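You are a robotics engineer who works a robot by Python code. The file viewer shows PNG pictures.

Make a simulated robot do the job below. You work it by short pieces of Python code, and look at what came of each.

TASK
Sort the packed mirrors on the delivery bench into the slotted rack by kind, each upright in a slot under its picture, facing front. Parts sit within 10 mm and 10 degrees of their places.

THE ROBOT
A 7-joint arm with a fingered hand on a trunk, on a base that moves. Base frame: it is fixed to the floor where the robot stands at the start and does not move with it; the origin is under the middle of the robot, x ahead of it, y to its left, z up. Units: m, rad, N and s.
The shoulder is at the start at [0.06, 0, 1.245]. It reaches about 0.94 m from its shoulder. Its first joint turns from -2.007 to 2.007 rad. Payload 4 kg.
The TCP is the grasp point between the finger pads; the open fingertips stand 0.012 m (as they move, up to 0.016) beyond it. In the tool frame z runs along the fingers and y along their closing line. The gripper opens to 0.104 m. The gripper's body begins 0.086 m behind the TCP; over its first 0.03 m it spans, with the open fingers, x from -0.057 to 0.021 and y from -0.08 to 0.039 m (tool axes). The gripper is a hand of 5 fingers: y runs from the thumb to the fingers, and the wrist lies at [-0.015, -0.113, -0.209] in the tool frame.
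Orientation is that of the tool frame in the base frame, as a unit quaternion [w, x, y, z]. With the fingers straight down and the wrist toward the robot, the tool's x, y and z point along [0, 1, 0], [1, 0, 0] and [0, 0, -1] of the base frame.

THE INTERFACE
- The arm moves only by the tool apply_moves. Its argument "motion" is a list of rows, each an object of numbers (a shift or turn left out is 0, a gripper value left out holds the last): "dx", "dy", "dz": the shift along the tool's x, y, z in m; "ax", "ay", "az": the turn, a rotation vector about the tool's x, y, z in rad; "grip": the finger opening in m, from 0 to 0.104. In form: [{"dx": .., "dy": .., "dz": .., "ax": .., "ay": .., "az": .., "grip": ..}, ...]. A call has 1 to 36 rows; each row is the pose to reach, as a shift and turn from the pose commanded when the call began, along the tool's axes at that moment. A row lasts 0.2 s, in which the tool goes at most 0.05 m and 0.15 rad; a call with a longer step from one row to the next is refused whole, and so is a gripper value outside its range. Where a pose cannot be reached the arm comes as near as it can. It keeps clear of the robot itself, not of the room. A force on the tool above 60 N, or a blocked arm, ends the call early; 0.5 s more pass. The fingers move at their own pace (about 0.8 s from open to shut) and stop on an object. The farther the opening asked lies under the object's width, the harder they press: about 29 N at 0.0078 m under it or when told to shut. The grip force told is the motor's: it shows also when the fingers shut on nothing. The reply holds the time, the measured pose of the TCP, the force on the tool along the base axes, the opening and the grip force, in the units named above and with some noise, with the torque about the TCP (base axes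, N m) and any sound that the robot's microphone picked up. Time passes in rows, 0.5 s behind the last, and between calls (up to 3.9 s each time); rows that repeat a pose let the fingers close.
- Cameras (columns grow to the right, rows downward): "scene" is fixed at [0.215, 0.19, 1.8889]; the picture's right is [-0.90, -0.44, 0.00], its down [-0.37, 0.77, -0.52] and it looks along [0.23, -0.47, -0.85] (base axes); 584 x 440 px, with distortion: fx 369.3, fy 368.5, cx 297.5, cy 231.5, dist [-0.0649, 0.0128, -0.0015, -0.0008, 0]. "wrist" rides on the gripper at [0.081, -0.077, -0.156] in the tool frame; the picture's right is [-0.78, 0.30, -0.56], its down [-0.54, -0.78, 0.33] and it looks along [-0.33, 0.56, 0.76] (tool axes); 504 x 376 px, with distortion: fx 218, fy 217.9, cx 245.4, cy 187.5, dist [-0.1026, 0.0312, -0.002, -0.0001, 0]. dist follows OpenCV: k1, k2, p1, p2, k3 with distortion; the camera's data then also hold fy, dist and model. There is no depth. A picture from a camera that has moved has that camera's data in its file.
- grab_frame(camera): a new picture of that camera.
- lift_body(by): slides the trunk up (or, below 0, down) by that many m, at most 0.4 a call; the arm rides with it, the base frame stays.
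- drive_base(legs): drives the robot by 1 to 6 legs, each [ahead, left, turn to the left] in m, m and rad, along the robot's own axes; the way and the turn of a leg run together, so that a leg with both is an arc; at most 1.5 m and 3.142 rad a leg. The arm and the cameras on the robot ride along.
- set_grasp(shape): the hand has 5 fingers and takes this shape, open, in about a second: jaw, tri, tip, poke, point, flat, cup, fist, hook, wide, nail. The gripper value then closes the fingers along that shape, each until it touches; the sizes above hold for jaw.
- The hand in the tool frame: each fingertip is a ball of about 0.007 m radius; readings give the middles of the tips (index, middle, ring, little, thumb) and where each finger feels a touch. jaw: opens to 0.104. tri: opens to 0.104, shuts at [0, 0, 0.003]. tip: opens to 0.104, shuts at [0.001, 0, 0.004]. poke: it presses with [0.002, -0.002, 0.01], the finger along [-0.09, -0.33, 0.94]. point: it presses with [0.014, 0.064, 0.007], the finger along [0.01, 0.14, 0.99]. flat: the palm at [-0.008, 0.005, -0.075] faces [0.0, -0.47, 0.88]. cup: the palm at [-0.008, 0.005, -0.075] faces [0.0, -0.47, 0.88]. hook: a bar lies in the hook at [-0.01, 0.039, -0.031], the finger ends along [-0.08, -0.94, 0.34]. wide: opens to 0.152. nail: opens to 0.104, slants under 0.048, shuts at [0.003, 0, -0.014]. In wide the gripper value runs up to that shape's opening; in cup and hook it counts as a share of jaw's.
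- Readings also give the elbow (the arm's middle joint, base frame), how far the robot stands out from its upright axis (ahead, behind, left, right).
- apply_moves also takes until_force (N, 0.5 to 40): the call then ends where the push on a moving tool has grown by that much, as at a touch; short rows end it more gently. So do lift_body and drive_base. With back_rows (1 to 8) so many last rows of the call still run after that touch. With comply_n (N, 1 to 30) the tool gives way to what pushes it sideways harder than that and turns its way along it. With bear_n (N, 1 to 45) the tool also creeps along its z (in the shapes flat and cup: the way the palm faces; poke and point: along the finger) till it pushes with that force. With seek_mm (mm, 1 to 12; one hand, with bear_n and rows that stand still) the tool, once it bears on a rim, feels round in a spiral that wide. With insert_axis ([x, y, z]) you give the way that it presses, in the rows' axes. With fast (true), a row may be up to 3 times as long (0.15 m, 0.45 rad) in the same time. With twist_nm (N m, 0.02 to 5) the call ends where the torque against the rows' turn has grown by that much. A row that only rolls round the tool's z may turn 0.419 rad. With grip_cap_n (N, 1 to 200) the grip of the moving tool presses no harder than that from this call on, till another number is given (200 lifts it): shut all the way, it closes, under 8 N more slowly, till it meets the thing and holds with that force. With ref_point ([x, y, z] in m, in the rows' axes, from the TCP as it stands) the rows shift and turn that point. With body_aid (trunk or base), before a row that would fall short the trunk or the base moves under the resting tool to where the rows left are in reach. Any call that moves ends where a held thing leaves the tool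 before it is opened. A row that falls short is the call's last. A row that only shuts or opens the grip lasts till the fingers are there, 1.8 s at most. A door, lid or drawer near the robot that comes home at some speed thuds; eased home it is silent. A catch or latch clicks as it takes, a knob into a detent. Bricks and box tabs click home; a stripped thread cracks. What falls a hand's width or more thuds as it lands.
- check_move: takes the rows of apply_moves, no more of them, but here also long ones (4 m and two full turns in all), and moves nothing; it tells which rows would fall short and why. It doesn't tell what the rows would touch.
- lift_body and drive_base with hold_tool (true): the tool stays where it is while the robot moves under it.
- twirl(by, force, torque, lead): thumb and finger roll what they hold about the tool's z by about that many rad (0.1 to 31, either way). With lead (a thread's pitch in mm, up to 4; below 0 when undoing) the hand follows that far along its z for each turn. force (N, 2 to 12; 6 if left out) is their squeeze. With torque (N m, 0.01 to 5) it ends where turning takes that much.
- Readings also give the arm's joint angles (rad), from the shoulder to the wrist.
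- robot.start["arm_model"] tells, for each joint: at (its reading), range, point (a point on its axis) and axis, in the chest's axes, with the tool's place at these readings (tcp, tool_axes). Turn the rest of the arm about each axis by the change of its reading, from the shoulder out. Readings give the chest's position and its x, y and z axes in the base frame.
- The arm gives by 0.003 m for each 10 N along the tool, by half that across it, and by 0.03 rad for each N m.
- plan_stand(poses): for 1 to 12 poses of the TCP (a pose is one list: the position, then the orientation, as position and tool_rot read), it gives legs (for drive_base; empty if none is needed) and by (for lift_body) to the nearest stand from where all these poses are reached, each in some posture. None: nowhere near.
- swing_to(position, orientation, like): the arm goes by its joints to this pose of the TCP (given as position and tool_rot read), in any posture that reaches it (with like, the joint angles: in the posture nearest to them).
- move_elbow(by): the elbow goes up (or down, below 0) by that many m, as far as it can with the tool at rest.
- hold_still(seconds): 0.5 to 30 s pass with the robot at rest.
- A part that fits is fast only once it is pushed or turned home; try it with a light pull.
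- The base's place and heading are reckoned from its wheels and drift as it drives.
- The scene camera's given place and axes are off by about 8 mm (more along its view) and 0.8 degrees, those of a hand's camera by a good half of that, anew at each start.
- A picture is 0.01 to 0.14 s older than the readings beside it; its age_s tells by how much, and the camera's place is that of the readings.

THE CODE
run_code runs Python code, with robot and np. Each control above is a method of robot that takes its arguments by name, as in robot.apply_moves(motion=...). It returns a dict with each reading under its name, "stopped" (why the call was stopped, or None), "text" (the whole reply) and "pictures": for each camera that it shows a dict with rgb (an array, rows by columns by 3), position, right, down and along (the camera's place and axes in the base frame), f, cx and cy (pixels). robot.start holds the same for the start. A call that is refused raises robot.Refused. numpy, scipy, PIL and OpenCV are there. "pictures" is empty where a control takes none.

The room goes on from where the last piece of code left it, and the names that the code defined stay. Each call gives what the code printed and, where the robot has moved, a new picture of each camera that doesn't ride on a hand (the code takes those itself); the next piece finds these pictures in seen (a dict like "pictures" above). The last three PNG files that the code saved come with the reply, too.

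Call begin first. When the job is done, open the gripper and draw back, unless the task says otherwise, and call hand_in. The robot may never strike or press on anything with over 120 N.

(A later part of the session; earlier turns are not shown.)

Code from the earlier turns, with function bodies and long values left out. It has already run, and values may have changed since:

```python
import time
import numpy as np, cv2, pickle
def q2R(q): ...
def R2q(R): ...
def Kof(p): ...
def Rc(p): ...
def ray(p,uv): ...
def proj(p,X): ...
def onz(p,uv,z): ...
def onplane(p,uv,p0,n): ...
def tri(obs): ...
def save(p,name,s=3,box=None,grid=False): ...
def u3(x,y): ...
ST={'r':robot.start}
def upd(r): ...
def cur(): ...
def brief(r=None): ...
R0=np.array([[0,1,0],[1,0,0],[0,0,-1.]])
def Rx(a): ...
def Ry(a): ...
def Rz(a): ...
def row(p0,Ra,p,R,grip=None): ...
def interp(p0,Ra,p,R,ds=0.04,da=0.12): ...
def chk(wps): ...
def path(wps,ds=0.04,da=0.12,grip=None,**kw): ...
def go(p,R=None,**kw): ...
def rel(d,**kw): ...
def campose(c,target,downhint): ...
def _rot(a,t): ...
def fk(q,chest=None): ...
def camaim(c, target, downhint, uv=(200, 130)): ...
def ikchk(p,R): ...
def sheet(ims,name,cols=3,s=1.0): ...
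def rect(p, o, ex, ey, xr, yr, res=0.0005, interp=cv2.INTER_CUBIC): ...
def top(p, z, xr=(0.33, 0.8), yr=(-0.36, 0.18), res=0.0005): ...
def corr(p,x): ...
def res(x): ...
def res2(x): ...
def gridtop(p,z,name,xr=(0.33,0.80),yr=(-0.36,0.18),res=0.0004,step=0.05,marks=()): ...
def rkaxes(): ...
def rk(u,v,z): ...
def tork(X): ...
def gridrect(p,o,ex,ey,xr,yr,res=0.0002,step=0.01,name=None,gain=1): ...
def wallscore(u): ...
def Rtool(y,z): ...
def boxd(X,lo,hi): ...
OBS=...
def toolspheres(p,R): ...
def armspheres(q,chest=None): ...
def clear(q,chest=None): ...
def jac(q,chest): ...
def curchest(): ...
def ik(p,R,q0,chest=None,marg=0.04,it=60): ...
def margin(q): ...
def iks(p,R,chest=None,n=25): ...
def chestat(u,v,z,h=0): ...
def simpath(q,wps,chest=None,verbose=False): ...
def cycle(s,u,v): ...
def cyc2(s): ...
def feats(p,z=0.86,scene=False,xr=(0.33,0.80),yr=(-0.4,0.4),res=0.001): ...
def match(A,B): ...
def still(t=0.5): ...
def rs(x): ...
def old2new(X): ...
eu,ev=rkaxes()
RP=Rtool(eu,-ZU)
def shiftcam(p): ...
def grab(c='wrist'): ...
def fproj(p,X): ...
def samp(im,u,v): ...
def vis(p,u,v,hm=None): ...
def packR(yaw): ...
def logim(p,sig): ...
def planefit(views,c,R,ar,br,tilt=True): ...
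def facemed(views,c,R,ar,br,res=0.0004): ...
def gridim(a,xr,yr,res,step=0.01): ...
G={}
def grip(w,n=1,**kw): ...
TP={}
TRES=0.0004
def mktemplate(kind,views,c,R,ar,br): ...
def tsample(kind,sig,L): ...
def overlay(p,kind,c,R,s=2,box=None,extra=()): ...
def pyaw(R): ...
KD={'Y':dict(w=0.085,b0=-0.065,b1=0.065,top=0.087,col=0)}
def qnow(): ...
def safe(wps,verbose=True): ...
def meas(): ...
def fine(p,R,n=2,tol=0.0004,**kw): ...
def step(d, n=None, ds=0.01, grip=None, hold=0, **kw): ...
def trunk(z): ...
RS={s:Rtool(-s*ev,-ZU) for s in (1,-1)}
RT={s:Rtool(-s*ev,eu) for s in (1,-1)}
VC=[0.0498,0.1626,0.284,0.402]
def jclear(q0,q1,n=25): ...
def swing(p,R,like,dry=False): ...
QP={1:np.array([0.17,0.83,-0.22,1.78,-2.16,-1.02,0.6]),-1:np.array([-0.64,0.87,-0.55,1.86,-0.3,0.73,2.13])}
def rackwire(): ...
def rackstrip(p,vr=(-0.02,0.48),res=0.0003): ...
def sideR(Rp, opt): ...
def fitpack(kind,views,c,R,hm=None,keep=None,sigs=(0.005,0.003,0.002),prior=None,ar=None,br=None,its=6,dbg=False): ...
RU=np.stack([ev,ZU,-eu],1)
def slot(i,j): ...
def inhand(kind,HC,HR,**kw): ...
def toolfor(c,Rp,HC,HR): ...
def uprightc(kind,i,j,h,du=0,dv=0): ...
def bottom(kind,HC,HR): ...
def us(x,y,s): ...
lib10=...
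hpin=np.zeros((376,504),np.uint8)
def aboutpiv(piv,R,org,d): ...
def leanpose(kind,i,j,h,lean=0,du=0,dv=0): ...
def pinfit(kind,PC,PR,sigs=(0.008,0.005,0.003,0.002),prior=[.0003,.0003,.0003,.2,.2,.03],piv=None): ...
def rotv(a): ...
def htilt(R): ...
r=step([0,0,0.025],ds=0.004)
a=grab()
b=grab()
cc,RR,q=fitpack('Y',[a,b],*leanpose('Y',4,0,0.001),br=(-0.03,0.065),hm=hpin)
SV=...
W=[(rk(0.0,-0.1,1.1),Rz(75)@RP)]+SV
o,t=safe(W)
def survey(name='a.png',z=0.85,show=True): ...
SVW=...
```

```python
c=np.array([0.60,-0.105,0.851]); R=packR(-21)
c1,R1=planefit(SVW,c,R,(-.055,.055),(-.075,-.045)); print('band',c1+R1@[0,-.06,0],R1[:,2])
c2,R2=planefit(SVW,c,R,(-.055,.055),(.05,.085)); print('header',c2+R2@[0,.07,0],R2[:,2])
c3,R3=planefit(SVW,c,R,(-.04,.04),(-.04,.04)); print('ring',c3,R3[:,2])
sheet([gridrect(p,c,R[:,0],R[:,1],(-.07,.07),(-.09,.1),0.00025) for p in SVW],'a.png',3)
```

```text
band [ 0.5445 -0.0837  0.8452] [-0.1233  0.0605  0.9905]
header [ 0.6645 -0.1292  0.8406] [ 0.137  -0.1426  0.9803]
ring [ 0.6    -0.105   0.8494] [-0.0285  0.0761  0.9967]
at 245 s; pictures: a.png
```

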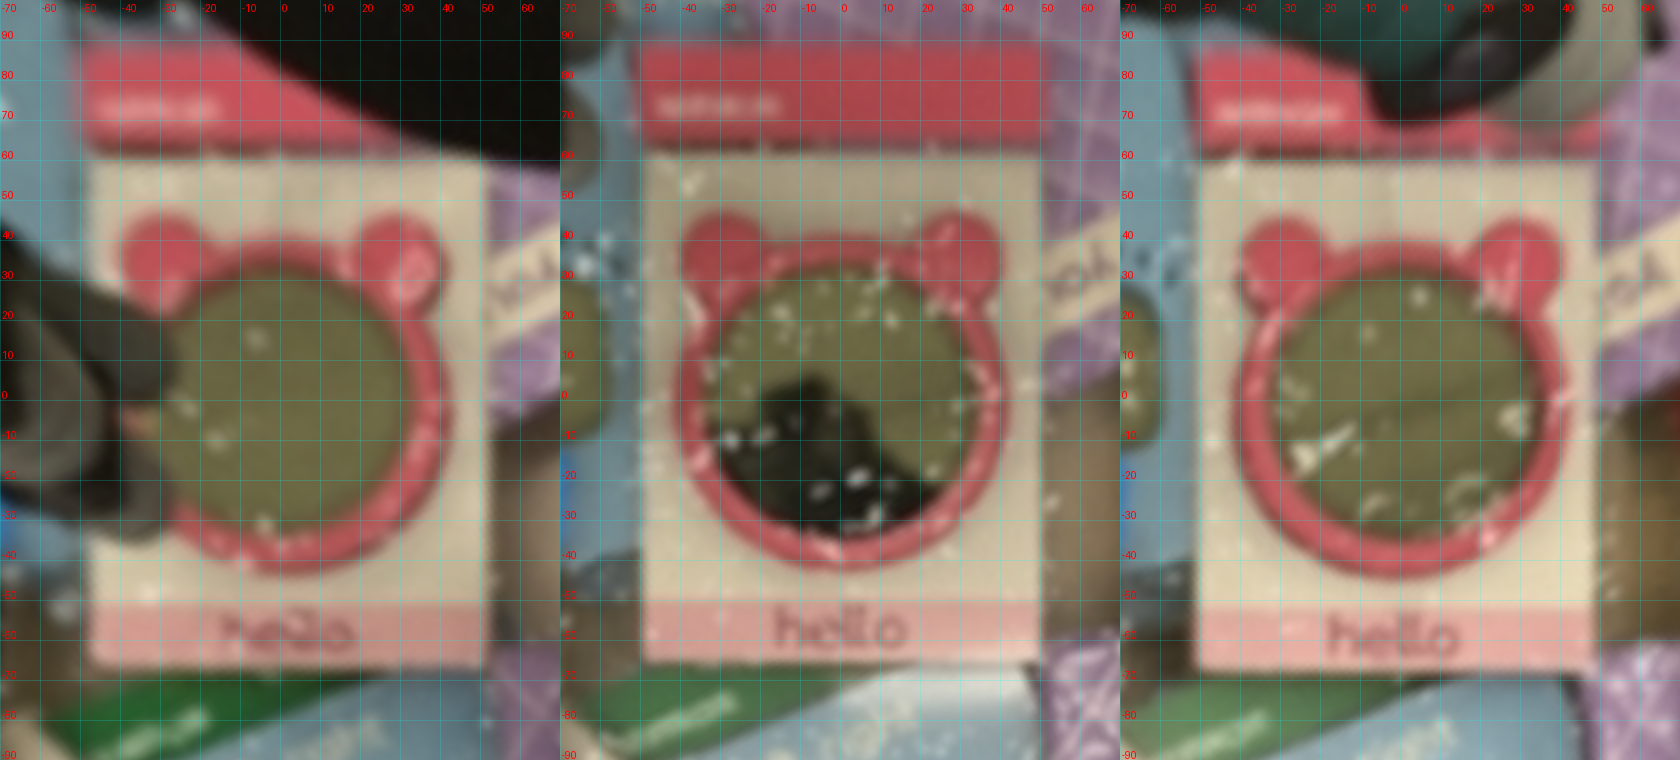

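```python
def tripl(views,c,R,pts):
    return tri([(p,proj(p,c+R@np.array([a/1000,b/1000,0]))) for p,(a,b) in zip(views,pts)])
Cn=[]
for pts in [[(-47.5,-66),(-50,-65),(-51.5,-68)],[(52.5,-67),(49.5,-65.5),(48,-68)],[(52,60),(49.5,62),(48,59.5)],[(-48,60),(-50,62),(-51.5,59.5)]]:
    X,e=tripl(SVW,c,R,pts); Cn.append(X); print(X,e)
def framefrom(Cn):
    Cn=np.array(Cn); a=(Cn[1]+Cn[2]-Cn[0]-Cn[3])/2; b=(Cn[2]+Cn[3]-Cn[0]-Cn[1])/2; print('size',np.linalg.norm(a),np.linalg.norm(b))
    a/=np.linalg.norm(a); b/=np.linalg.norm(b); u,s_,vt=np.linalg.svd(np.stack([a,b,np.cross(a,b)],1)); return Cn.mean(0),u@vt
cb,Rb=framefrom(Cn); print(cb,Rb[:,2],pyaw(Rb))
lib10=lib10.replace("L=np.stack([A,B,0*A],-1)-np.array(org)","L=np.stack([A,B,0*A+t.get('tn',0)],-1)-np.array(org)").replace("np.c_[Z,Z,Lp[:,1]],np.c_[Z,Z,-Lp[:,0]]","np.c_[Z,-Lp[:,2],Lp[:,1]],np.c_[Lp[:,2],Z,-Lp[:,0]]")
open('lib10.py','w').write(lib10); exec(lib10)
mktemplate('B',SVW[1:],cb,Rb,(-.07,.07),(-.08,.1))
TP['B'].update(far=(-.053,.053),fbr=(-.067,.064),tn=-0.0075,mask=lambda A,B: np.hypot(A,B-0.001)>0.037)
KD['B']=dict(w=0.103,b0=-0.067,b1=0.066,top=0.089,col=2,t=0.0085,org=(0,0.079,-0.00425))
G['B2']=(cb+Rb[:,2]*0.0075,Rb)
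for nm,k in [('B2','B'),('Y3','Y'),('Y1','Y')]:
    cc,RR,q=fitpack(k,SVW,*G[nm]); print(nm,cc,cc-G[nm][0],RR[:,2],round(pyaw(RR),1),q)
    if k=='Y': G[nm]=(cc,RR)
gridim(TP['B']['im'],(-.07,.07),(-.08,.1),TRES).resize((700,900)).save('a.png')
```

```text
[ 0.5571 -0.0344  0.8458] [0.4 0.4 0.9]
[ 0.5205 -0.1287  0.8453] [0.2 0.5 0.6]
[ 0.6411 -0.1748  0.8459] [0.  0.4 0.4]
[ 0.6771 -0.0803  0.8464] [0.1 0.4 0.4]
size 0.10113824923463957 0.12881871504774914
[ 0.5989 -0.1046  0.8458] [-0.0063 -0.0033  1.    ] -20.983140894723203
B2 [ 0.5991 -0.1042  0.8544] [0.0002 0.0004 0.0011] [0.0005 0.0042 1.    ] -20.9 [0.74 0.87 0.82]
Y3 [0.5495 0.0416 0.8537] [-0.0006  0.0006 -0.0017] [ 0.0012 -0.0023  1.    ] -26.0 [0.69 0.65 0.66]
Y1 [ 0.5298 -0.2111  0.8545] [-0.0014  0.0003 -0.0001] [0.0015 0.0034 1.    ] 154.2 [0.73 0.67 0.64]
at 245 s; pictures: a.png
```

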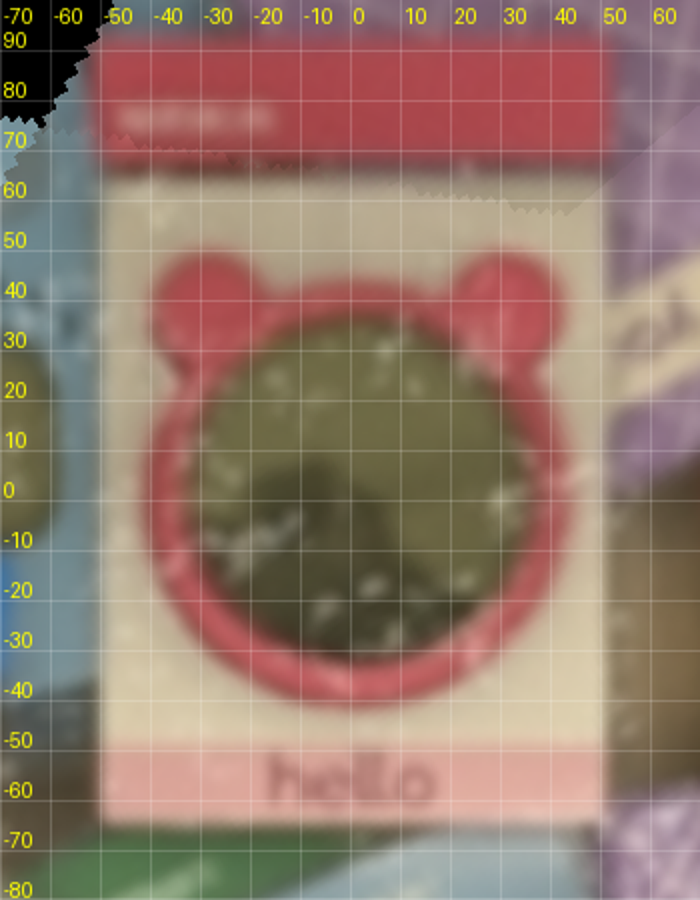

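```python
KD['B'].update(top=0.091,org=(0,0.080,-0.00425))
lib11=r'''
def slot(i,j): return np.array([0.0000+0.0322*i,VC[j],0.8135+0.018*i])
def tipz(w): return float(np.interp(w,[0.085,0.096,0.104,0.112,0.119,0.13],[0.004,0.0034,0.0026,0.0015,-0.0012,-0.0046]))
def touches(r=None):
    r=r or ST['r']
    for l in r['text'].split('\n'):
        if l.startswith('touch'): return l
    return 'no touch'
def must(r,what=''):
    if r['stopped'] or 'out of reach' in r['text']:
        brief(r); raise RuntimeError('stopped: '+what)
    return r
def run(W,minclear=0.012,**kw):
    q,o=simpath(qnow(),W); t=chk(W)['text'].split('\n')[0]; c=min(a[1] for a in o)
    if 'every' not in t or c[0]<minclear:
        simpath(qnow(),W,None,True); raise RuntimeError('path: %s %s'%(t,c))
    return must(path(W,**kw),'path')
def shape(s):
    if ST['r']['shape']!=s: upd(robot.set_grasp(shape=s))
H={}
def graspose(kind,c,Rp,opt,bo):
    return c+Rp[:,1]*bo,sideR(Rp,opt)
def pregrasp(kind,c,Rp,opt,bo=0.008,extra=0.013,via=(),minclear=0.012,off=0.0):
    k=KD[kind]; pg,Rg=graspose(kind,c,Rp,opt,bo); pg=pg+Rg[:,1]*off; n=Rp[:,2]
    shape('tri' if kind=='Y' else 'wide')
    wo=k['w']+extra; grip(min(wo,0.104) if kind=='Y' else wo)
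    simpath(qnow(),list(via)+[(pg+n*0.10,Rg),(pg,Rg)],None,True)
    run(list(via)+[(pg+n*0.10,Rg)],minclear); run([(pg+n*0.025,Rg)],minclear,ds=0.02); fine(pg+n*0.025,Rg)
    H.clear(); H.update(kind=kind,c=c,Rp=Rp,opt=opt,pg=pg,Rg=Rg,wo=wo)
def down(maxextra=0.002):
    k=KD[H['kind']]; n=H['Rp'][:,2]; w=k['w']; wo=ST['r']['width']
    h=lambda: float((meas()[0]-H['c'])@n)
    tgt=tipz(w)-0.0042; low=tgt-(tipz(w)-tipz(wo))-maxextra
    r=step(-n*(h()-0.012),ds=0.005,until_force=3)
    if r['stopped']: brief(r); raise RuntimeError('early touch at %.4f'%h())
    r=step(-n*(h()-low),ds=0.001,until_force=2.2,hold=1); hh=h()
    print('down: h %.4f target %.4f'%(hh,tgt),'touched' if r['stopped'] else 'free',touches(r),r['contact_force'])
    if r['stopped']: tgt=max(tgt,hh+(tipz(w)-tipz(wo))+0.0002)
    if tgt-(tipz(w)-0.0042)>0.0045: raise RuntimeError('too high to grip')
    step(n*(tgt-hh),n=1,hold=1); print('h now %.4f'%h())
def close(cap=10):
    k=KD[H['kind']]; r=grip(0.0,1,grip_cap_n=cap); r=still(); print('closed',r['width'],r['grip_force'],r['mean force'],touches(r))
    tp,tR=meas(); H['HC']=tR.T@(H['c']-tp); H['HC'][1]=0; H['HR']=sideR(np.eye(3),H['opt']).T
    if abs(r['width']-k['w']+0.002)>0.005: raise RuntimeError('width odd')
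def lift(h=0.08):
    n=H['Rp'][:,2]; must(step(n*0.02,ds=0.003),'lift'); must(step([0,0,h-0.02],ds=0.012),'lift'); r=still(1.0)
    print('lifted',r['width'],r['mean force'],touches(r)); H['HC0']=H['HC'].copy(); H['HR0']=H['HR'].copy()
    return sidefit()
def sidefit():
    kind=H['kind']; p=grab(); tp,tR=p['tp'],p['tR']
    cc,RR,q=fitpack(kind,[p],tp+tR@H['HC0'],tR@H['HR0'],prior=[.002,.001,.0005,.03,.01,.02],sigs=(0.004,0.0025,0.0015))
    H['HC'],H['HR']=tR.T@(cc-tp),tR.T@RR
    print('inhand',H['HC0'],'->',H['HC'],'rot',np.degrees(cv2.Rodrigues(H['HR0'].T@H['HR'])[0].ravel()).round(1),q); return p
def show(p,s=1.9,box=None,wire=False):
    return overlay(p,H['kind'],p['tp']+p['tR']@H['HC'],p['tR']@H['HR'],s,box,extra=rackwire() if wire else ())
def tool(i,j,h,lean=0,du=0,dv=0): return toolfor(*leanpose(H['kind'],i,j,h,lean,du,dv),H['HC'],H['HR'])
def bot(): return bottom(H['kind'],H['HC'],H['HR'])
def seat(i,j,dv=0,du=0.001,force=2.5,hend=-0.004):
    # from above: down before the back wall, back to it, then down to the floor
    must(go(*tool(i,j,0.060,0,-0.005,dv),ds=0.015,until_force=4),'approach')
    fine(*tool(i,j,0.056,0,-0.005,dv),until_force=4)
    must(step([0,0,-0.016],ds=0.003,until_force=3),'down1')
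    fine(*tool(i,j,0.040,0,du,dv),n=1,until_force=4); b=bot(); print('at mouth',b-slot(i,j))
    r=step([0,0,hend-(b[2]-slot(i,j)[2])],ds=0.0015,until_force=force); b=bot()-slot(i,j); F=still(1.0)['mean force']
    print('seat',b,'stopped' if r['stopped'] else 'no stop',F,touches()); return b[2]
'''
open('lib11.py','w').write(lib11); exec(lib11)
pregrasp('Y',G['Y3'][0]+[0,0,0.0007],G['Y3'][1],1); down(); close(); p=lift(); show(p).save('a.png')
```

```text
q [-0.19  1.05  0.02  1.55 -1.78 -0.49  1.01] m 0.44 e 0.000 jump 0.20 (0.15, 'wall', 2) elb [-0.1  -0.23  1.46]
  q [-0.14  1.3   0.1   1.41 -1.65 -0.42  0.77] m 1.12 e 0.000 jump 0.07 (0.112, 'table', 2) elb [-0.06 -0.22  1.38]
down: h -0.0010 target -0.0002 touched touch: [-, -, -, -, [0.0, -0.0576, 0.0084]] [0.3, 0.6, 0.1]
h now -0.0007
closed 0.0917 9.9 [-0.01, -0.17, 1.67] touch: [[0.0077, 0.0407, 0.001], [-0.009, 0.0408, 0.0039], -, -, [0.0002, -0.0458, 0.0031]]
Traceback (most recent call last):
  File "code61", line 70, in <module>
    pregrasp('Y',G['Y3'][0]+[0,0,0.0007],G['Y3'][1],1); down(); close(); p=lift(); show(p).save('a.png')
                                                                ~~~~~^^
RuntimeError: width odd
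at 258 s; pictures: scene
```

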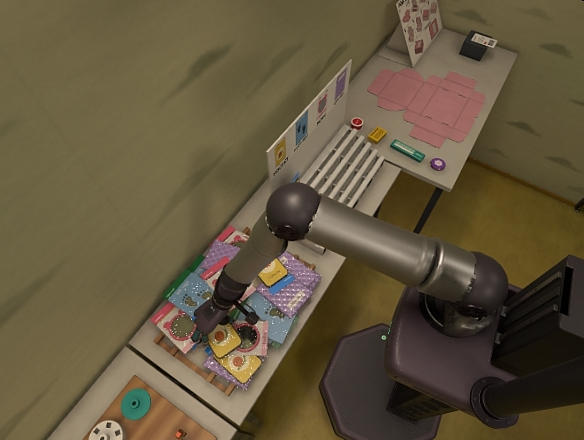

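```python
r=still(); brief(r); print(r['fingertips']); p=grab(); show(p,4,(120,100,360,340)).save('a.png')
```

```text
t 258.2 pos [0.5531, 0.0374, 0.856] F [0.7, 1.1, 1.6] w 0.0918 gf 9.9 q [-0.171, 1.293, 0.059, 1.415, -1.628, -0.45, 0.791] stop None
    mean force: [0.3, 0.29, 1.92]
    touch: [[0.008, 0.0406, 0.0008], [-0.0084, 0.0409, 0.0045], -, -, [0.0007, -0.0459, 0.0033]]
[[0.0078, 0.0476, 0.0058], [-0.0093, 0.0453, 0.0039], [-0.0246, -0.0065, -0.0645], [-0.0358, -0.0058, -0.0696], [0.0002, -0.0503, 0.004]]
at 258 s; pictures: scene, a.png
```

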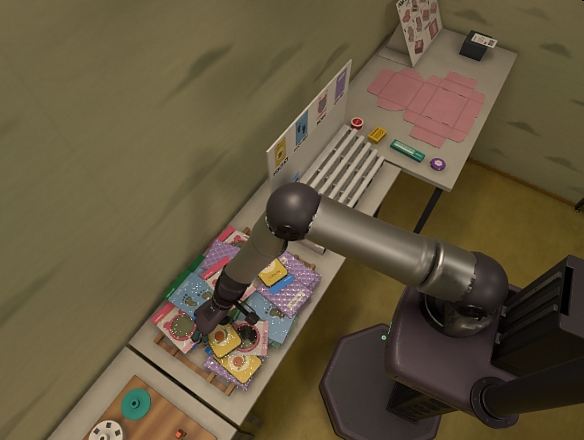

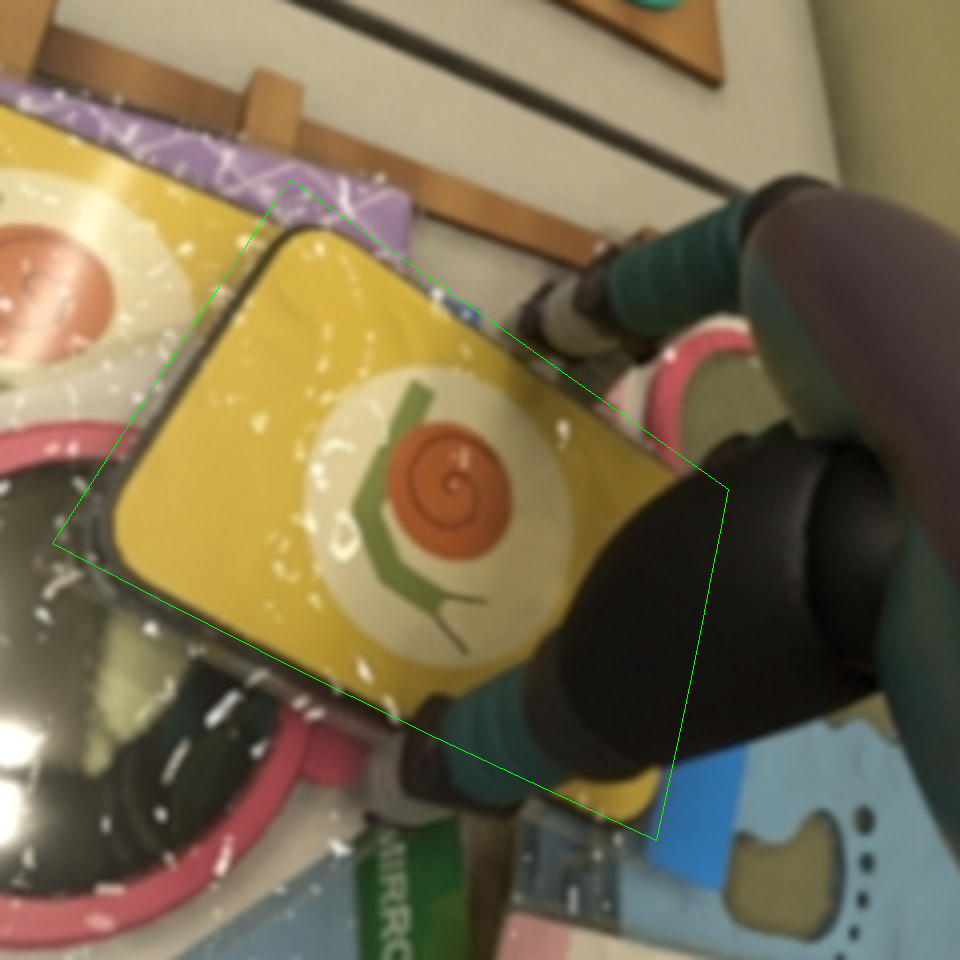

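```python
def tipgap(r=None):
    t=np.array((r or ST['r'])['fingertips']); return (t[0,1]+t[1,1])/2-t[4,1]-0.014
def close(cap=10):
    k=KD[H['kind']]; r=grip(0.0,1,grip_cap_n=cap); r=still(); print('closed',r['width'],round(tipgap(),4),r['grip_force'],r['mean force'],touches(r))
    tp,tR=meas(); H['HC']=tR.T@(H['c']-tp); H['HC'][1]=0; H['HR']=sideR(np.eye(3),H['opt']).T
    if abs(tipgap()-k['w']+0.002)>0.005: raise RuntimeError('width odd')
p=lift()
def carry(i,j,h=0.11):
    s=1 if H['opt']==1 else -1; tp,tR=cur()
    W=[(np.r_[tp[:2],1.03],tR),(rk(0.02,-0.17,1.04),RS[s]),(rk(-0.01,0.16,1.04),RS[s]),(rk(-0.02,0.16,1.02),RT[s]),tool(i,j,h,0,-0.01)]
    run(W,ds=0.03,da=0.09); still(); return sidefit()
p2=carry(3,0,0.09); sheet([show(p),show(p2,wire=True)],'a.png',2)
simpath(qnow(),[tool(3,0,0)],None,True);
```

```text
lifted 0.0924 [-0.16, -0.12, -0.42] touch: [[0.0078, 0.0397, 0.0016], [-0.0078, 0.0406, 0.0037], -, -, [-0.0007, -0.0451, 0.0034]]
inhand [0.0062 0.     0.0007] -> [ 0.006  -0.0027  0.0012] rot [ 2.3 -0.1  0.4] [0.71]
inhand [0.0062 0.     0.0007] -> [ 0.0061 -0.0022  0.0015] rot [ 1.4 -0.3 -0.5] [0.63]
  q [ 1.12  1.54  0.21  1.46 -1.7  -1.35 -1.4 ] m 0.66 e 0.000 jump 0.07 (0.035, 'table', 0) elb [-0.21  0.16  1.3 ]
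at 275 s; pictures: scene, a.png
```

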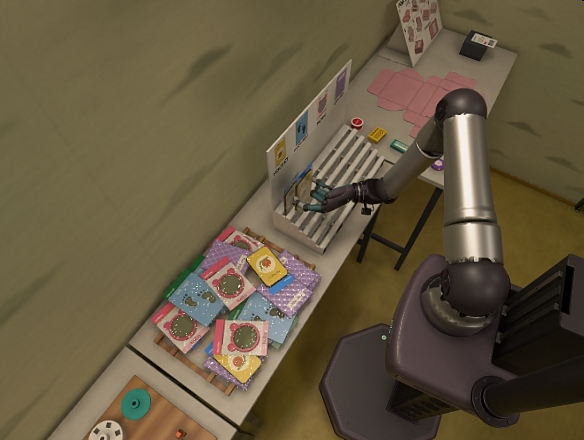

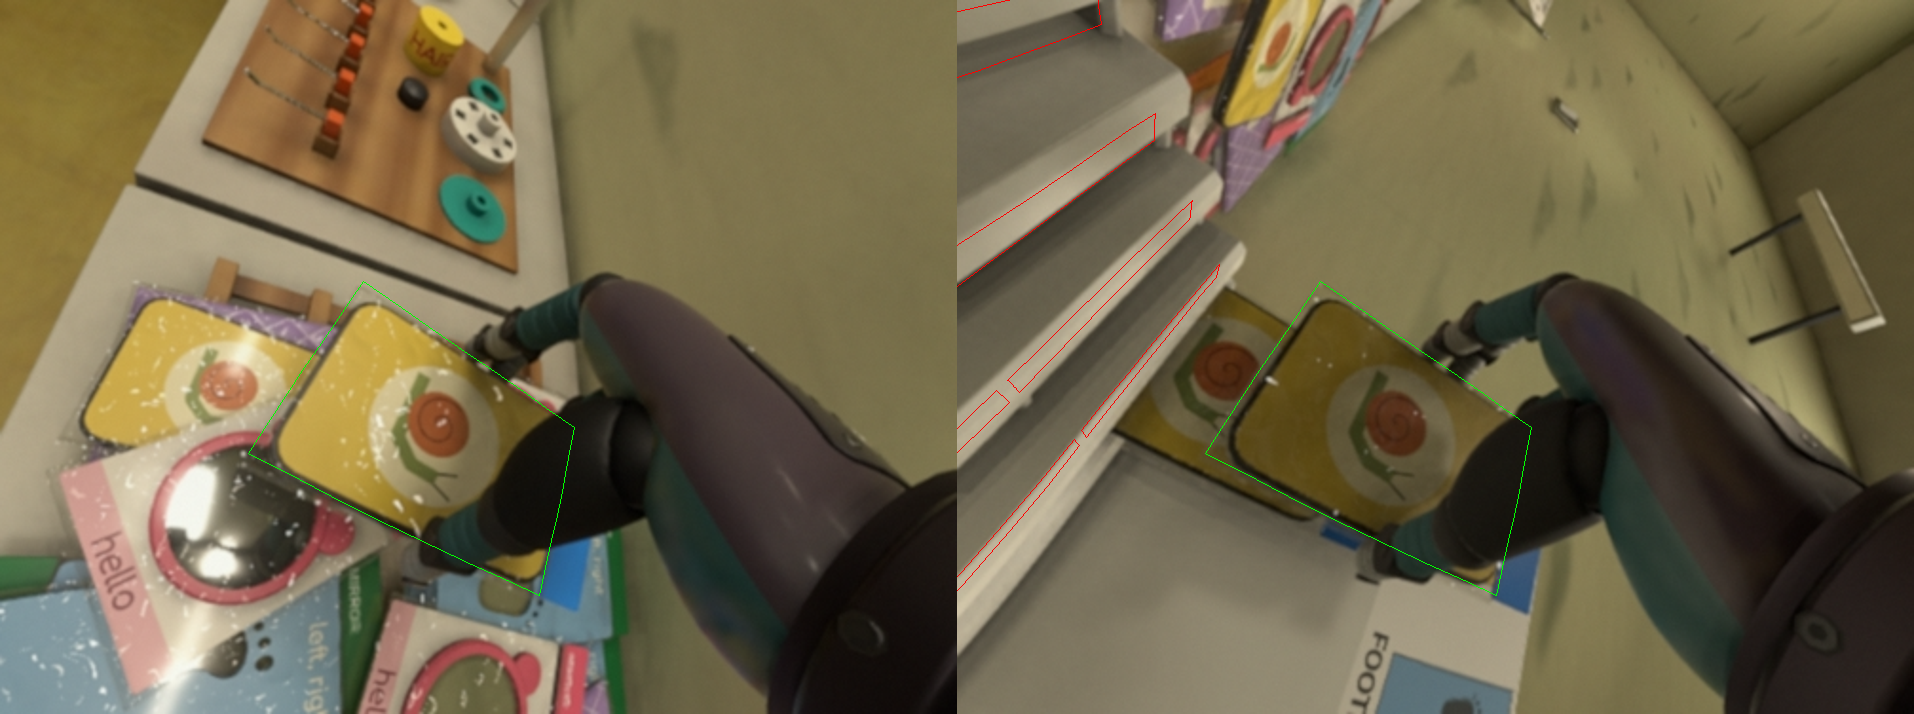

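```python
z=seat(3,0)
```

```text
at mouth [0.0014 0.0005 0.0388]
seat [ 0.0026  0.0014 -0.0007] stopped [-0.24, 0.33, 0.79] touch: [-, [-0.0089, 0.0395, 0.0054], -, -, [-0.0014, -0.0457, 0.0015]]
at 287 s; pictures: scene
```

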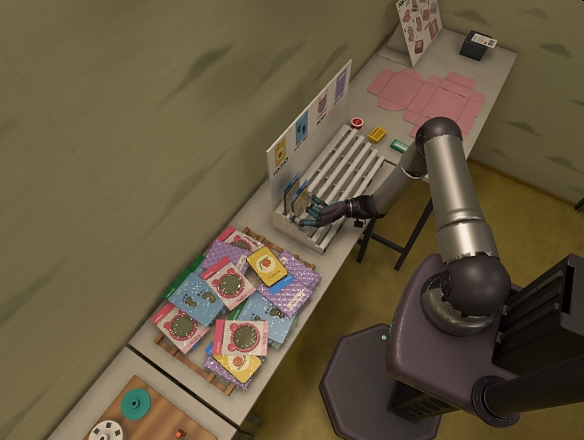

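```python
def release(extra=0.012,back=0.05):
    k=KD[H['kind']]; r=grip(min(k['w']+extra,0.104) if H['kind']=='Y' else k['w']+extra); print('open',round(tipgap(),4),touches(r))
    must(step(-eu*0.025,ds=0.005,until_force=4),'back'); must(step(-eu*(back-0.025)+[0,0,0.01],ds=0.012),'back')
    tp,tR=cur(); run([(np.r_[tp[:2],max(1.05,tp[2]+0.1)],tR)])
release(); still(); a=grab()
def yawof(R): return np.degrees(np.arctan2(R[1,1],R[0,1]))
def carrypath(p0,Rg,opt,turn=0,zc=1.04):
    s=1 if opt==1 else -1; y0=yawof(Rg); y1=yawof(RS[s]); d=(y1-y0+180)%360-180
    if turn: d=d-360*np.sign(d)
    mid=rk(0.0,-0.22,zc); W=[(np.r_[p0[:2],1.0],Rg),(mid,Rz(y0)@R0)]
    n=int(np.ceil(abs(d)/80))
    W+=[(mid,Rz(y0+d*(k+1)/n)@R0) for k in range(n)]
    return W+[(rk(-0.01,0.16,zc),RS[s]),(rk(-0.02,0.16,1.02),RT[s])]
def planpick(kind,c,Rp,i,j,opts=(1,2),bo=0.008,n=24):
    out=[]
    for opt in opts:
        pg,Rg=graspose(kind,c,Rp,opt,bo); s=1 if opt==1 else -1
        Q=[q for q in iks(pg,Rg,None,n) if fk(q)[2][3][2]>1.15 and clear(q)[0]>0.005]
        d=abs((yawof(RS[s])-yawof(Rg)+180)%360-180)
        for turn in ((0,1) if d>120 else (0,)):
            W=carrypath(pg,Rg,opt,turn)+[(rk(*(slot(i,j)+[0,0,0.075])),RT[s])]
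            for q in Q:
                qe,o=simpath(q,W)
                sc=min(min(a[0] for a in o),0.5)-20*max(a[2] for a in o)-max(0,max(a[3] for a in o)-0.25)+5*min(0,min(clear(q)[0],min(a[1][0] for a in o))-0.03)
                out.append((round(sc,2),opt,turn,q,qe,clear(q)))
    out.sort(key=lambda a:-a[0])
    for o in out[:6]: print(o[:3],np.round(o[3],2),np.round(o[4],2),o[5])
    return out
t0=time.time(); PL=planpick('Y',*G['Y1'],2,0); print(time.time()-t0)
overlay(a,'Y',*leanpose('Y',3,0,0),1.9).save('a.png')
```

```text
open 0.094 no touch
(np.float64(0.32), 2, 0) [ 0.79  1.44  0.67  1.49 -0.08  0.38 -1.68] [ 1.26  1.97  0.6   1.72 -0.65 -1.68  0.78] (0.06, 'board', 18)
(np.float64(0.2), 1, 1) [-0.68  1.62 -0.91  1.26  0.62  1.03  1.94] [ 1.02  1.57  0.04  1.45 -1.57 -1.54 -1.46] (0.109, 'wall', 0)
(np.float64(0.13), 2, 0) [-0.2   1.46 -0.69  1.49 -1.31 -1.2   0.58] [ 0.4   1.69  0.    1.72  0.36 -1.82  1.66] (0.06, 'board', 18)
(np.float64(0.13), 2, 0) [-0.19  1.45 -0.69  1.49 -1.31 -1.2   0.58] [ 0.41  1.69  0.01  1.72  0.35 -1.82  1.65] (0.06, 'board', 18)
(np.float64(0.13), 2, 0) [-0.19  1.45 -0.68  1.5  -1.32 -1.19  0.58] [ 0.41  1.69  0.01  1.72  0.34 -1.82  1.65] (0.06, 'board', 18)
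(np.float64(0.12), 2, 0) [-0.1   1.39 -0.55  1.49 -1.43 -1.08  0.56] [ 0.55  1.7   0.11  1.72  0.19 -1.86  1.51] (0.06, 'board', 18)
44.04540419578552
at 293 s; pictures: scene, a.png
```

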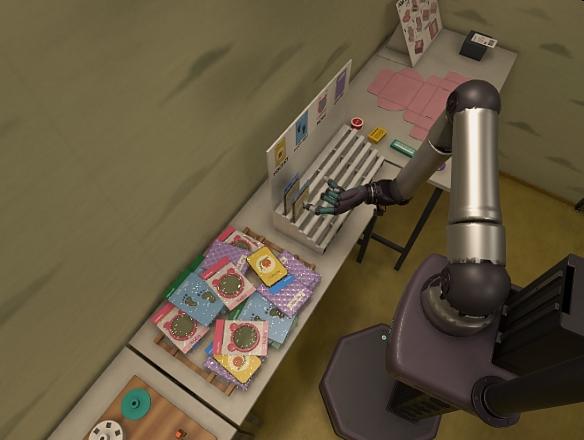

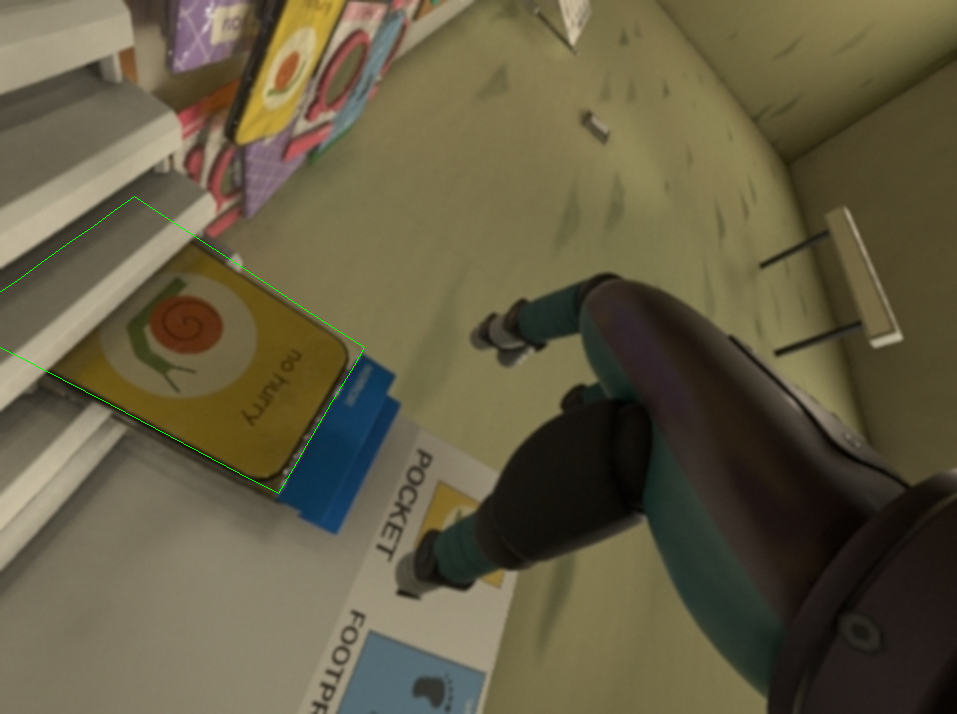

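```python
def backtopile(s=1):
    run([(rk(-0.02,0.14,1.08),RT[s]),(rk(-0.01,0.14,1.1),RS[s]),(rk(0.0,-0.2,1.08),RS[s])])
backtopile()
c,Rp=G['Y1']; pg,Rg=graspose('Y',c,Rp,2,0.008)
run([(pg+[0,0,0.12],Rg)])
W=[(pg,Rg)]+carrypath(pg,Rg,2)+[(rk(*(slot(2,0)+[0,0,0.16])),RT[-1]),(rk(*(slot(2,0)+[0,0,0.075])),RT[-1])]
safe(W);
```

```text
q [ 0.27  1.28 -0.05  1.49 -1.86 -0.71  0.58] m 0.92 e 0.000 jump 0.06 (0.06, 'board', 18) elb [-0.06 -0.08  1.39]
  q [ 0.21  0.91 -0.14  1.68 -1.99 -0.83  0.81] m 0.87 e 0.000 jump 0.08 (0.06, 'board', 18) elb [-0.11 -0.11  1.5 ]
  q [ 0.14  0.67 -0.06  2.04 -1.86 -0.69  0.72] m 0.62 e 0.000 jump 0.10 (0.089, 'board', 18) elb [-0.17 -0.13  1.57]
  q [-0.65  0.64 -0.49  2.29  0.22 -0.28  0.37] m 0.35 e 0.000 jump 0.18 (0.184, 'board', 4) elb [-0.24 -0.28  1.57]
  q [-1.25  1.36 -1.28  1.84  0.75  1.04  1.43] m 0.38 e 0.000 jump 0.13 (0.218, 'wall', 0) elb [-0.31 -0.47  1.36]
  q [-0.22  1.13 -1.07  1.88  0.9   0.39  0.5 ] m 0.63 e 0.000 jump 0.10 (0.063, 'board', 0) elb [-0.09 -0.24  1.44]
  q [ 1.16  1.44  0.16  2.   -0.4  -1.79  1.31] m 0.21 e 0.000 jump 0.35 (0.083, 'board', 0) elb [-0.22  0.16  1.34]
  q [ 0.94  1.57  0.42  1.95 -0.18 -1.87  1.09] m 0.14 e 0.000 jump 0.05 (0.15, 'table', 3) elb [-0.16  0.12  1.29]
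  q [ 0.9   1.78  0.36  1.71 -0.23 -1.85  1.15] m 0.14 e 0.000 jump 0.09 (0.065, 'table', 3) elb [-0.15  0.1   1.22]
  check: every row is in reach
at 301 s; pictures: scene
```

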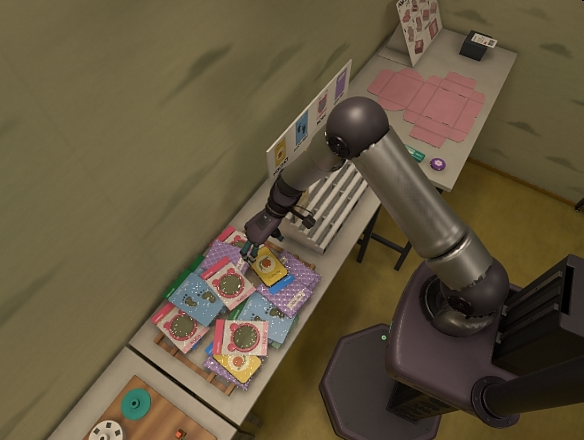

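```python
lib12=r'''
PLACED={}
def placed(kind,i,j):
    k=KD[kind]; s=slot(i,j); PLACED[i,j]=kind
    OBS['p%d%d'%(i,j)]=([s[0]-0.012,s[1]-k['w']/2-0.003,s[2]],[s[0]+0.012,s[1]+k['w']/2+0.003,s[2]+k['top']-k['b0']])
def unplace(i,j): PLACED.pop((i,j),None); OBS.pop('p%d%d'%(i,j),None)
for _i in range(6): OBS['w%d'%_i]=([-0.026+0.0322*_i,-0.004,0.8],[0.17,0.466,0.845+0.018*min(_i,4)])
OBS['pile']=([-0.09,-0.52,0.8],[0.32,-0.05,0.857])
def transit(W,held=True,fingers=True):
    # clearance of fingers and held pack along a Cartesian way
    P=[];r=[]
    if fingers:
        for t in ST['r']['fingertips']: P.append(t); r.append(0.009)
        t=ST['r']['fingertips'][0]; P+=[[0,t[1]*0.4+0.036,-0.035],[-0.03,0.035,-0.06],[-0.04,0.01,-0.06]]; r+=[0.012,0.015,0.018]
    if held:
        k=KD[H['kind']]
        for a in np.linspace(-1,1,4):
            for b in np.linspace(k['b0'],k['top'],6): P.append(H['HC']+H['HR']@[a*k['w']/2,b,-0.004]); r.append(0.005)
    P=np.array(P); r=np.array(r); pp,RR=cur(); out=[]
    for p,R in W:
        best=(9,'')
        for a,b in interp(pp,RR,p,R,0.01,0.05):
            X=tork(a+P@b.T)
            for n,(lo,hi) in OBS.items():
                d=float((boxd(X,lo,hi)-r).min())
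                if d<best[0]: best=(round(d,3),n)
        out.append(best); pp,RR=np.array(p),R
    return out
def runc(W,held=True,tmin=0.008,**kw):
    t=transit(W,held)
    if min(t)[0]<tmin: raise RuntimeError('transit %s'%t)
    return run(W,**kw)
def carrypath(p0,Rg,opt,turn=0,zc=1.08):
    s=1 if opt==1 else -1; y0=yawof(Rg); y1=yawof(RS[s]); d=(y1-y0+180)%360-180
    if turn: d=d-360*np.sign(d)
    mid=rk(0.0,-0.22,1.04); W=[(np.r_[p0[:2],0.99],Rg),(mid,Rz(y0)@R0)]
    n=int(np.ceil(abs(d)/80))
    W+=[(mid,Rz(y0+d*(k+1)/n)@R0) for k in range(n)]
    return W+[(rk(-0.03,-0.12,zc),RS[s]),(rk(-0.04,0.16,zc),RS[s]),(rk(-0.03,0.16,zc-0.03),RT[s])]
def carry(i,j,h=0.10,turn=0,dv=0):
    tp,tR=cur(); T=tool(i,j,h,0,-0.008,dv)
    W=carrypath(tp,tR,H['opt'],turn)+[T]
    runc(W,ds=0.03,da=0.09); still(); return sidefit()
def backtopile(s=1):
    runc([(rk(-0.04,0.14,1.08),RT[s]),(rk(-0.03,0.14,1.1),RS[s]),(rk(0.0,-0.2,1.08),RS[s])],held=False)
'''
open('lib12.py','w').write(lib12); exec(lib12)
placed('Y',4,0); placed('Y',3,0)
OBSpile=OBS.pop('pile')
pregrasp('Y',c,Rp,2); down(); close(); p=lift(); show(p).save('a.png')
```

```text
q [ 0.23  1.02 -0.11  1.64 -1.94 -0.79  0.73] m 0.92 e 0.000 jump 0.05 (0.06, 'board', 18) elb [-0.09 -0.1   1.47]
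  q [ 0.27  1.28 -0.05  1.49 -1.86 -0.71  0.58] m 0.95 e 0.000 jump 0.07 (0.021, 'p30', 18) elb [-0.06 -0.08  1.39]
down: h -0.0016 target -0.0002 free no touch [-0.2, -0.6, -0.4]
h now -0.0004
closed 0.0895 0.0841 9.7 [0.03, -0.44, 0.7] touch: [[0.0088, 0.0423, -0.0004], [-0.0088, 0.0423, 0.0038], -, -, [0.0006, -0.0437, -0.0005]]
lifted 0.0874 [-0.01, -0.33, -0.79] touch: [[0.0089, 0.0422, -0.0002], [-0.0091, 0.0418, 0.0042], -, -, [0.0, -0.0433, 0.0014]]
inhand [-0.0091  0.     -0.0001] -> [-0.0101 -0.0013 -0.0003] rot [ 1.5 -0.  -0.3] [0.7]
at 316 s; pictures: scene, a.png
```

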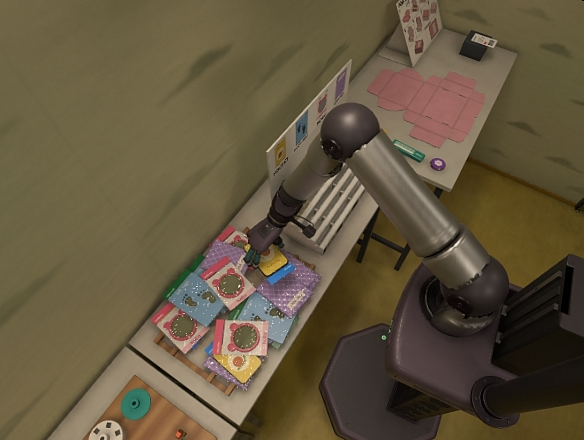

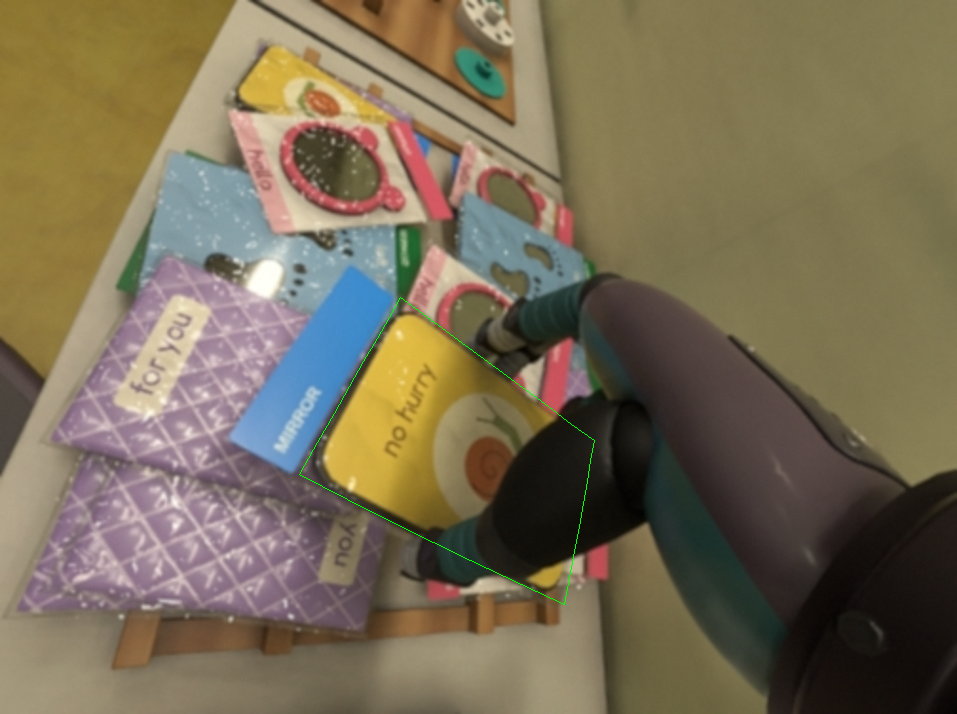

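```python
p=carry(2,0); brief(); show(p,wire=True).save('a.png'); safe([tool(2,0,0)]);
```

```text
inhand [-0.0091  0.     -0.0001] -> [-0.0099 -0.0017 -0.0001] rot [ 1.4  0.4 -0.1] [0.62]
t 333.6 pos [0.4728, -0.4074, 1.0267] F [-0.9, 0.5, -1.0] w 0.0856 gf 10.1 q [0.935, 1.497, 0.405, 2.033, -0.148, -1.874, 1.103] stop None
    mean force: [0.01, -0.17, -0.84]
    touch: [[0.0089, 0.041, 0.002], [-0.0095, 0.0403, 0.0043], -, -, [-0.0003, -0.0448, 0.0006]]
  q [ 0.89  1.76  0.35  1.75 -0.19 -1.85  1.15] m 0.13 e 0.000 jump 0.08 (0.026, 'w1', 2) elb [-0.15  0.1   1.22]
  check: every row is in reach
at 334 s; pictures: scene, a.png
```

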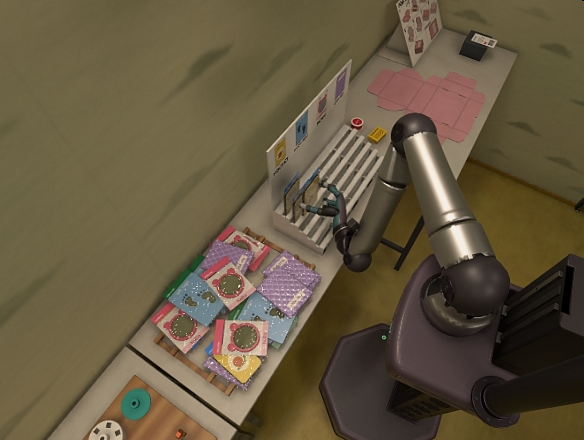

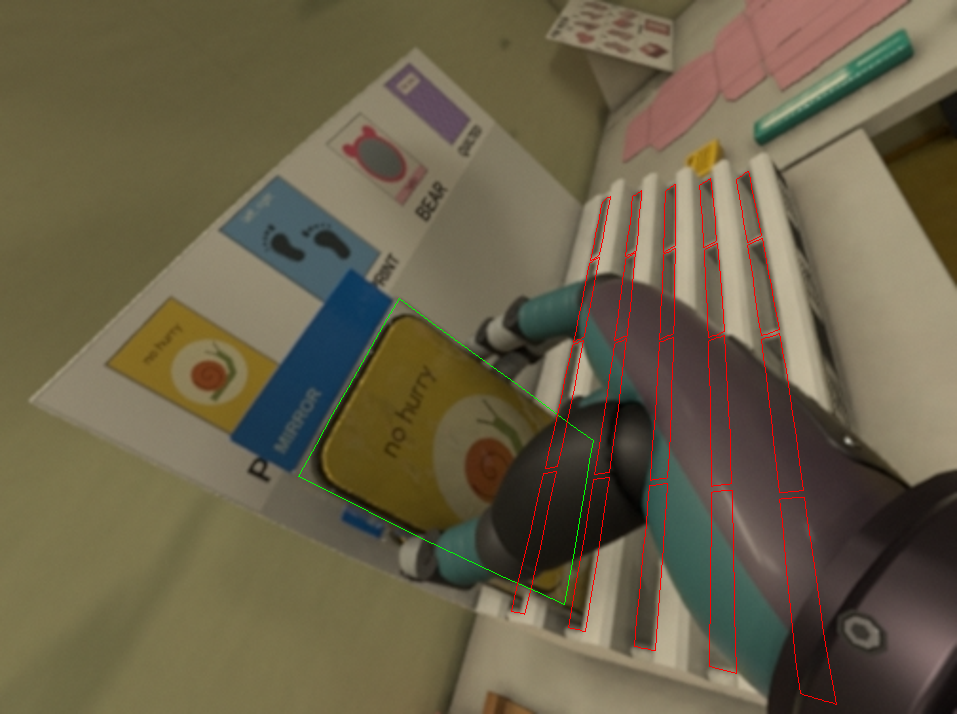

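```python
z=seat(2,0)
if abs(z)<0.004:
    release(); placed('Y',2,0); still(); a=grab(); overlay(a,'Y',*leanpose('Y',2,0,0),1.9).save('a.png')
```

```text
at mouth [-0.0003 -0.0012  0.0383]
seat [-0.0003  0.0012  0.0002] stopped [0.21, 0.03, 1.28] touch: [[0.0087, 0.0404, -0.0008], [-0.0095, 0.0414, 0.0041], -, -, [0.0005, -0.045, 0.0012]]
open 0.0961 no touch
at 352 s; pictures: scene, a.png
```

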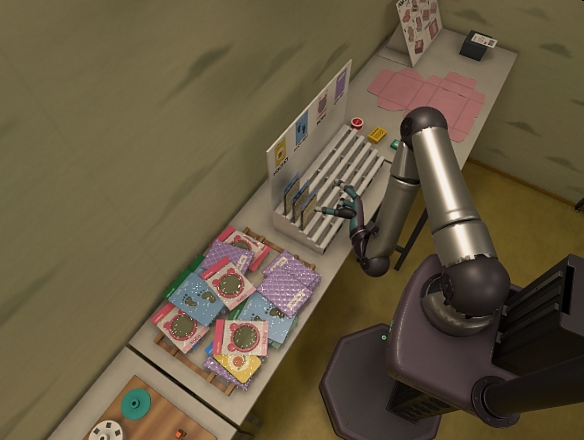

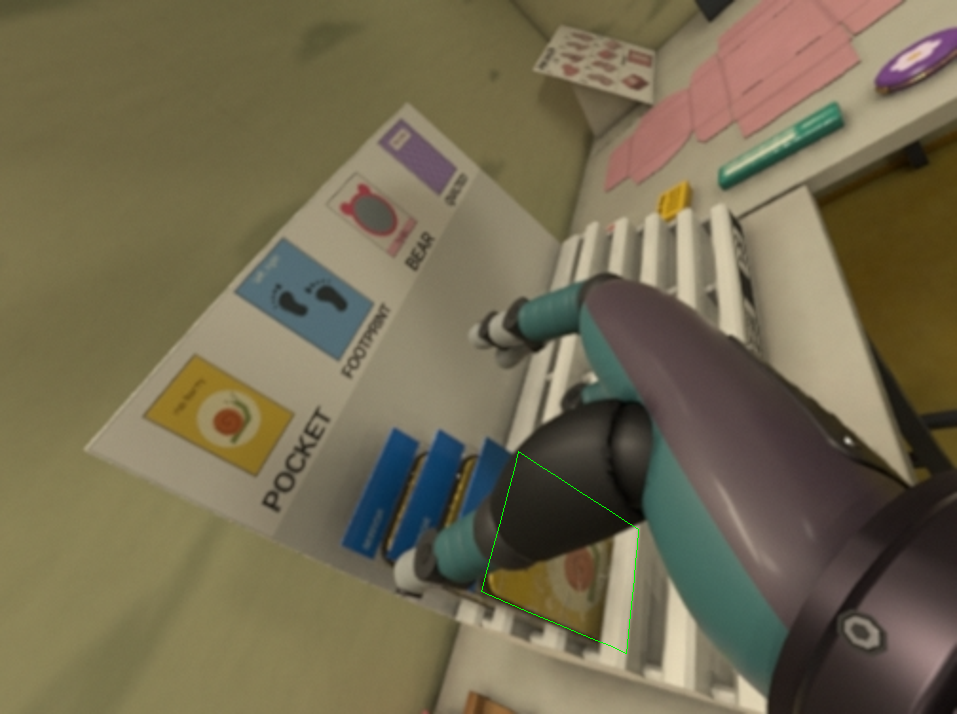

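```python
def home():
    # ends over the pile's front in the usual posture, hand turned 75 degrees
    tp,tR=cur(); ph=rk(-0.02,-0.24,1.08); W=[]
    if tR[2,2]>-0.5:
        s=1 if tR[:,1]@ev<0 else -1
        W=[(rk(-0.04,0.14,1.09),RT[s]),(rk(-0.03,0.14,1.11),RS[s]),(ph,RS[s])]
        if s==-1: W+=[(ph,RP)]
    elif tork(tp)[1]>-0.05:
        t=tork(tp); W=[(rk(-0.02,t[1],max(t[2],1.11)),RP),(rk(-0.02,0.05,1.11),Rz(50)@RP)]
    W+=[(ph,Rz(75)@RP)]
    runc(W,held=False); q=qnow(); print('home q',q)
    if not(-2.75<q[4]<-1.0 and q[5]<-0.2): swing(ph,Rz(75)@RP,QP[1])
home(); SVW=survey(); 
def mapviews(L,z=0.84,name='a.png',res=0.00045,marks=()):
    a=facemed(L,np.array([0,0,z]),packR(0),(-0.16,0.33),(0.36,0.79),res) if len(L)>1 else None
    return a
gridtop(SVW[1],0.845,'a.png',xr=(0.36,0.79),yr=(-0.32,0.16),res=0.00042)
```

```text
home q [ 1.056  0.99   1.18   2.082 -0.597  0.456 -0.878]
swing q [-0.01  0.53 -0.17  2.08 -1.96 -0.78  0.81] 0.0001 ((0.195, 'board', 4), np.float64(1.019), np.float64(0.038))
t 368.9 pos [0.4239, -0.1121, 1.0793] F [-0.1, -0.4, -0.3] w 0.0973 gf 0.1 q [-0.012, 0.534, -0.178, 2.08, -1.948, -0.789, 0.805] stop None
q [-0.7    1.108 -0.599  1.171 -2.489 -0.977  1.866]
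at 374 s; pictures: scene, a.png
```

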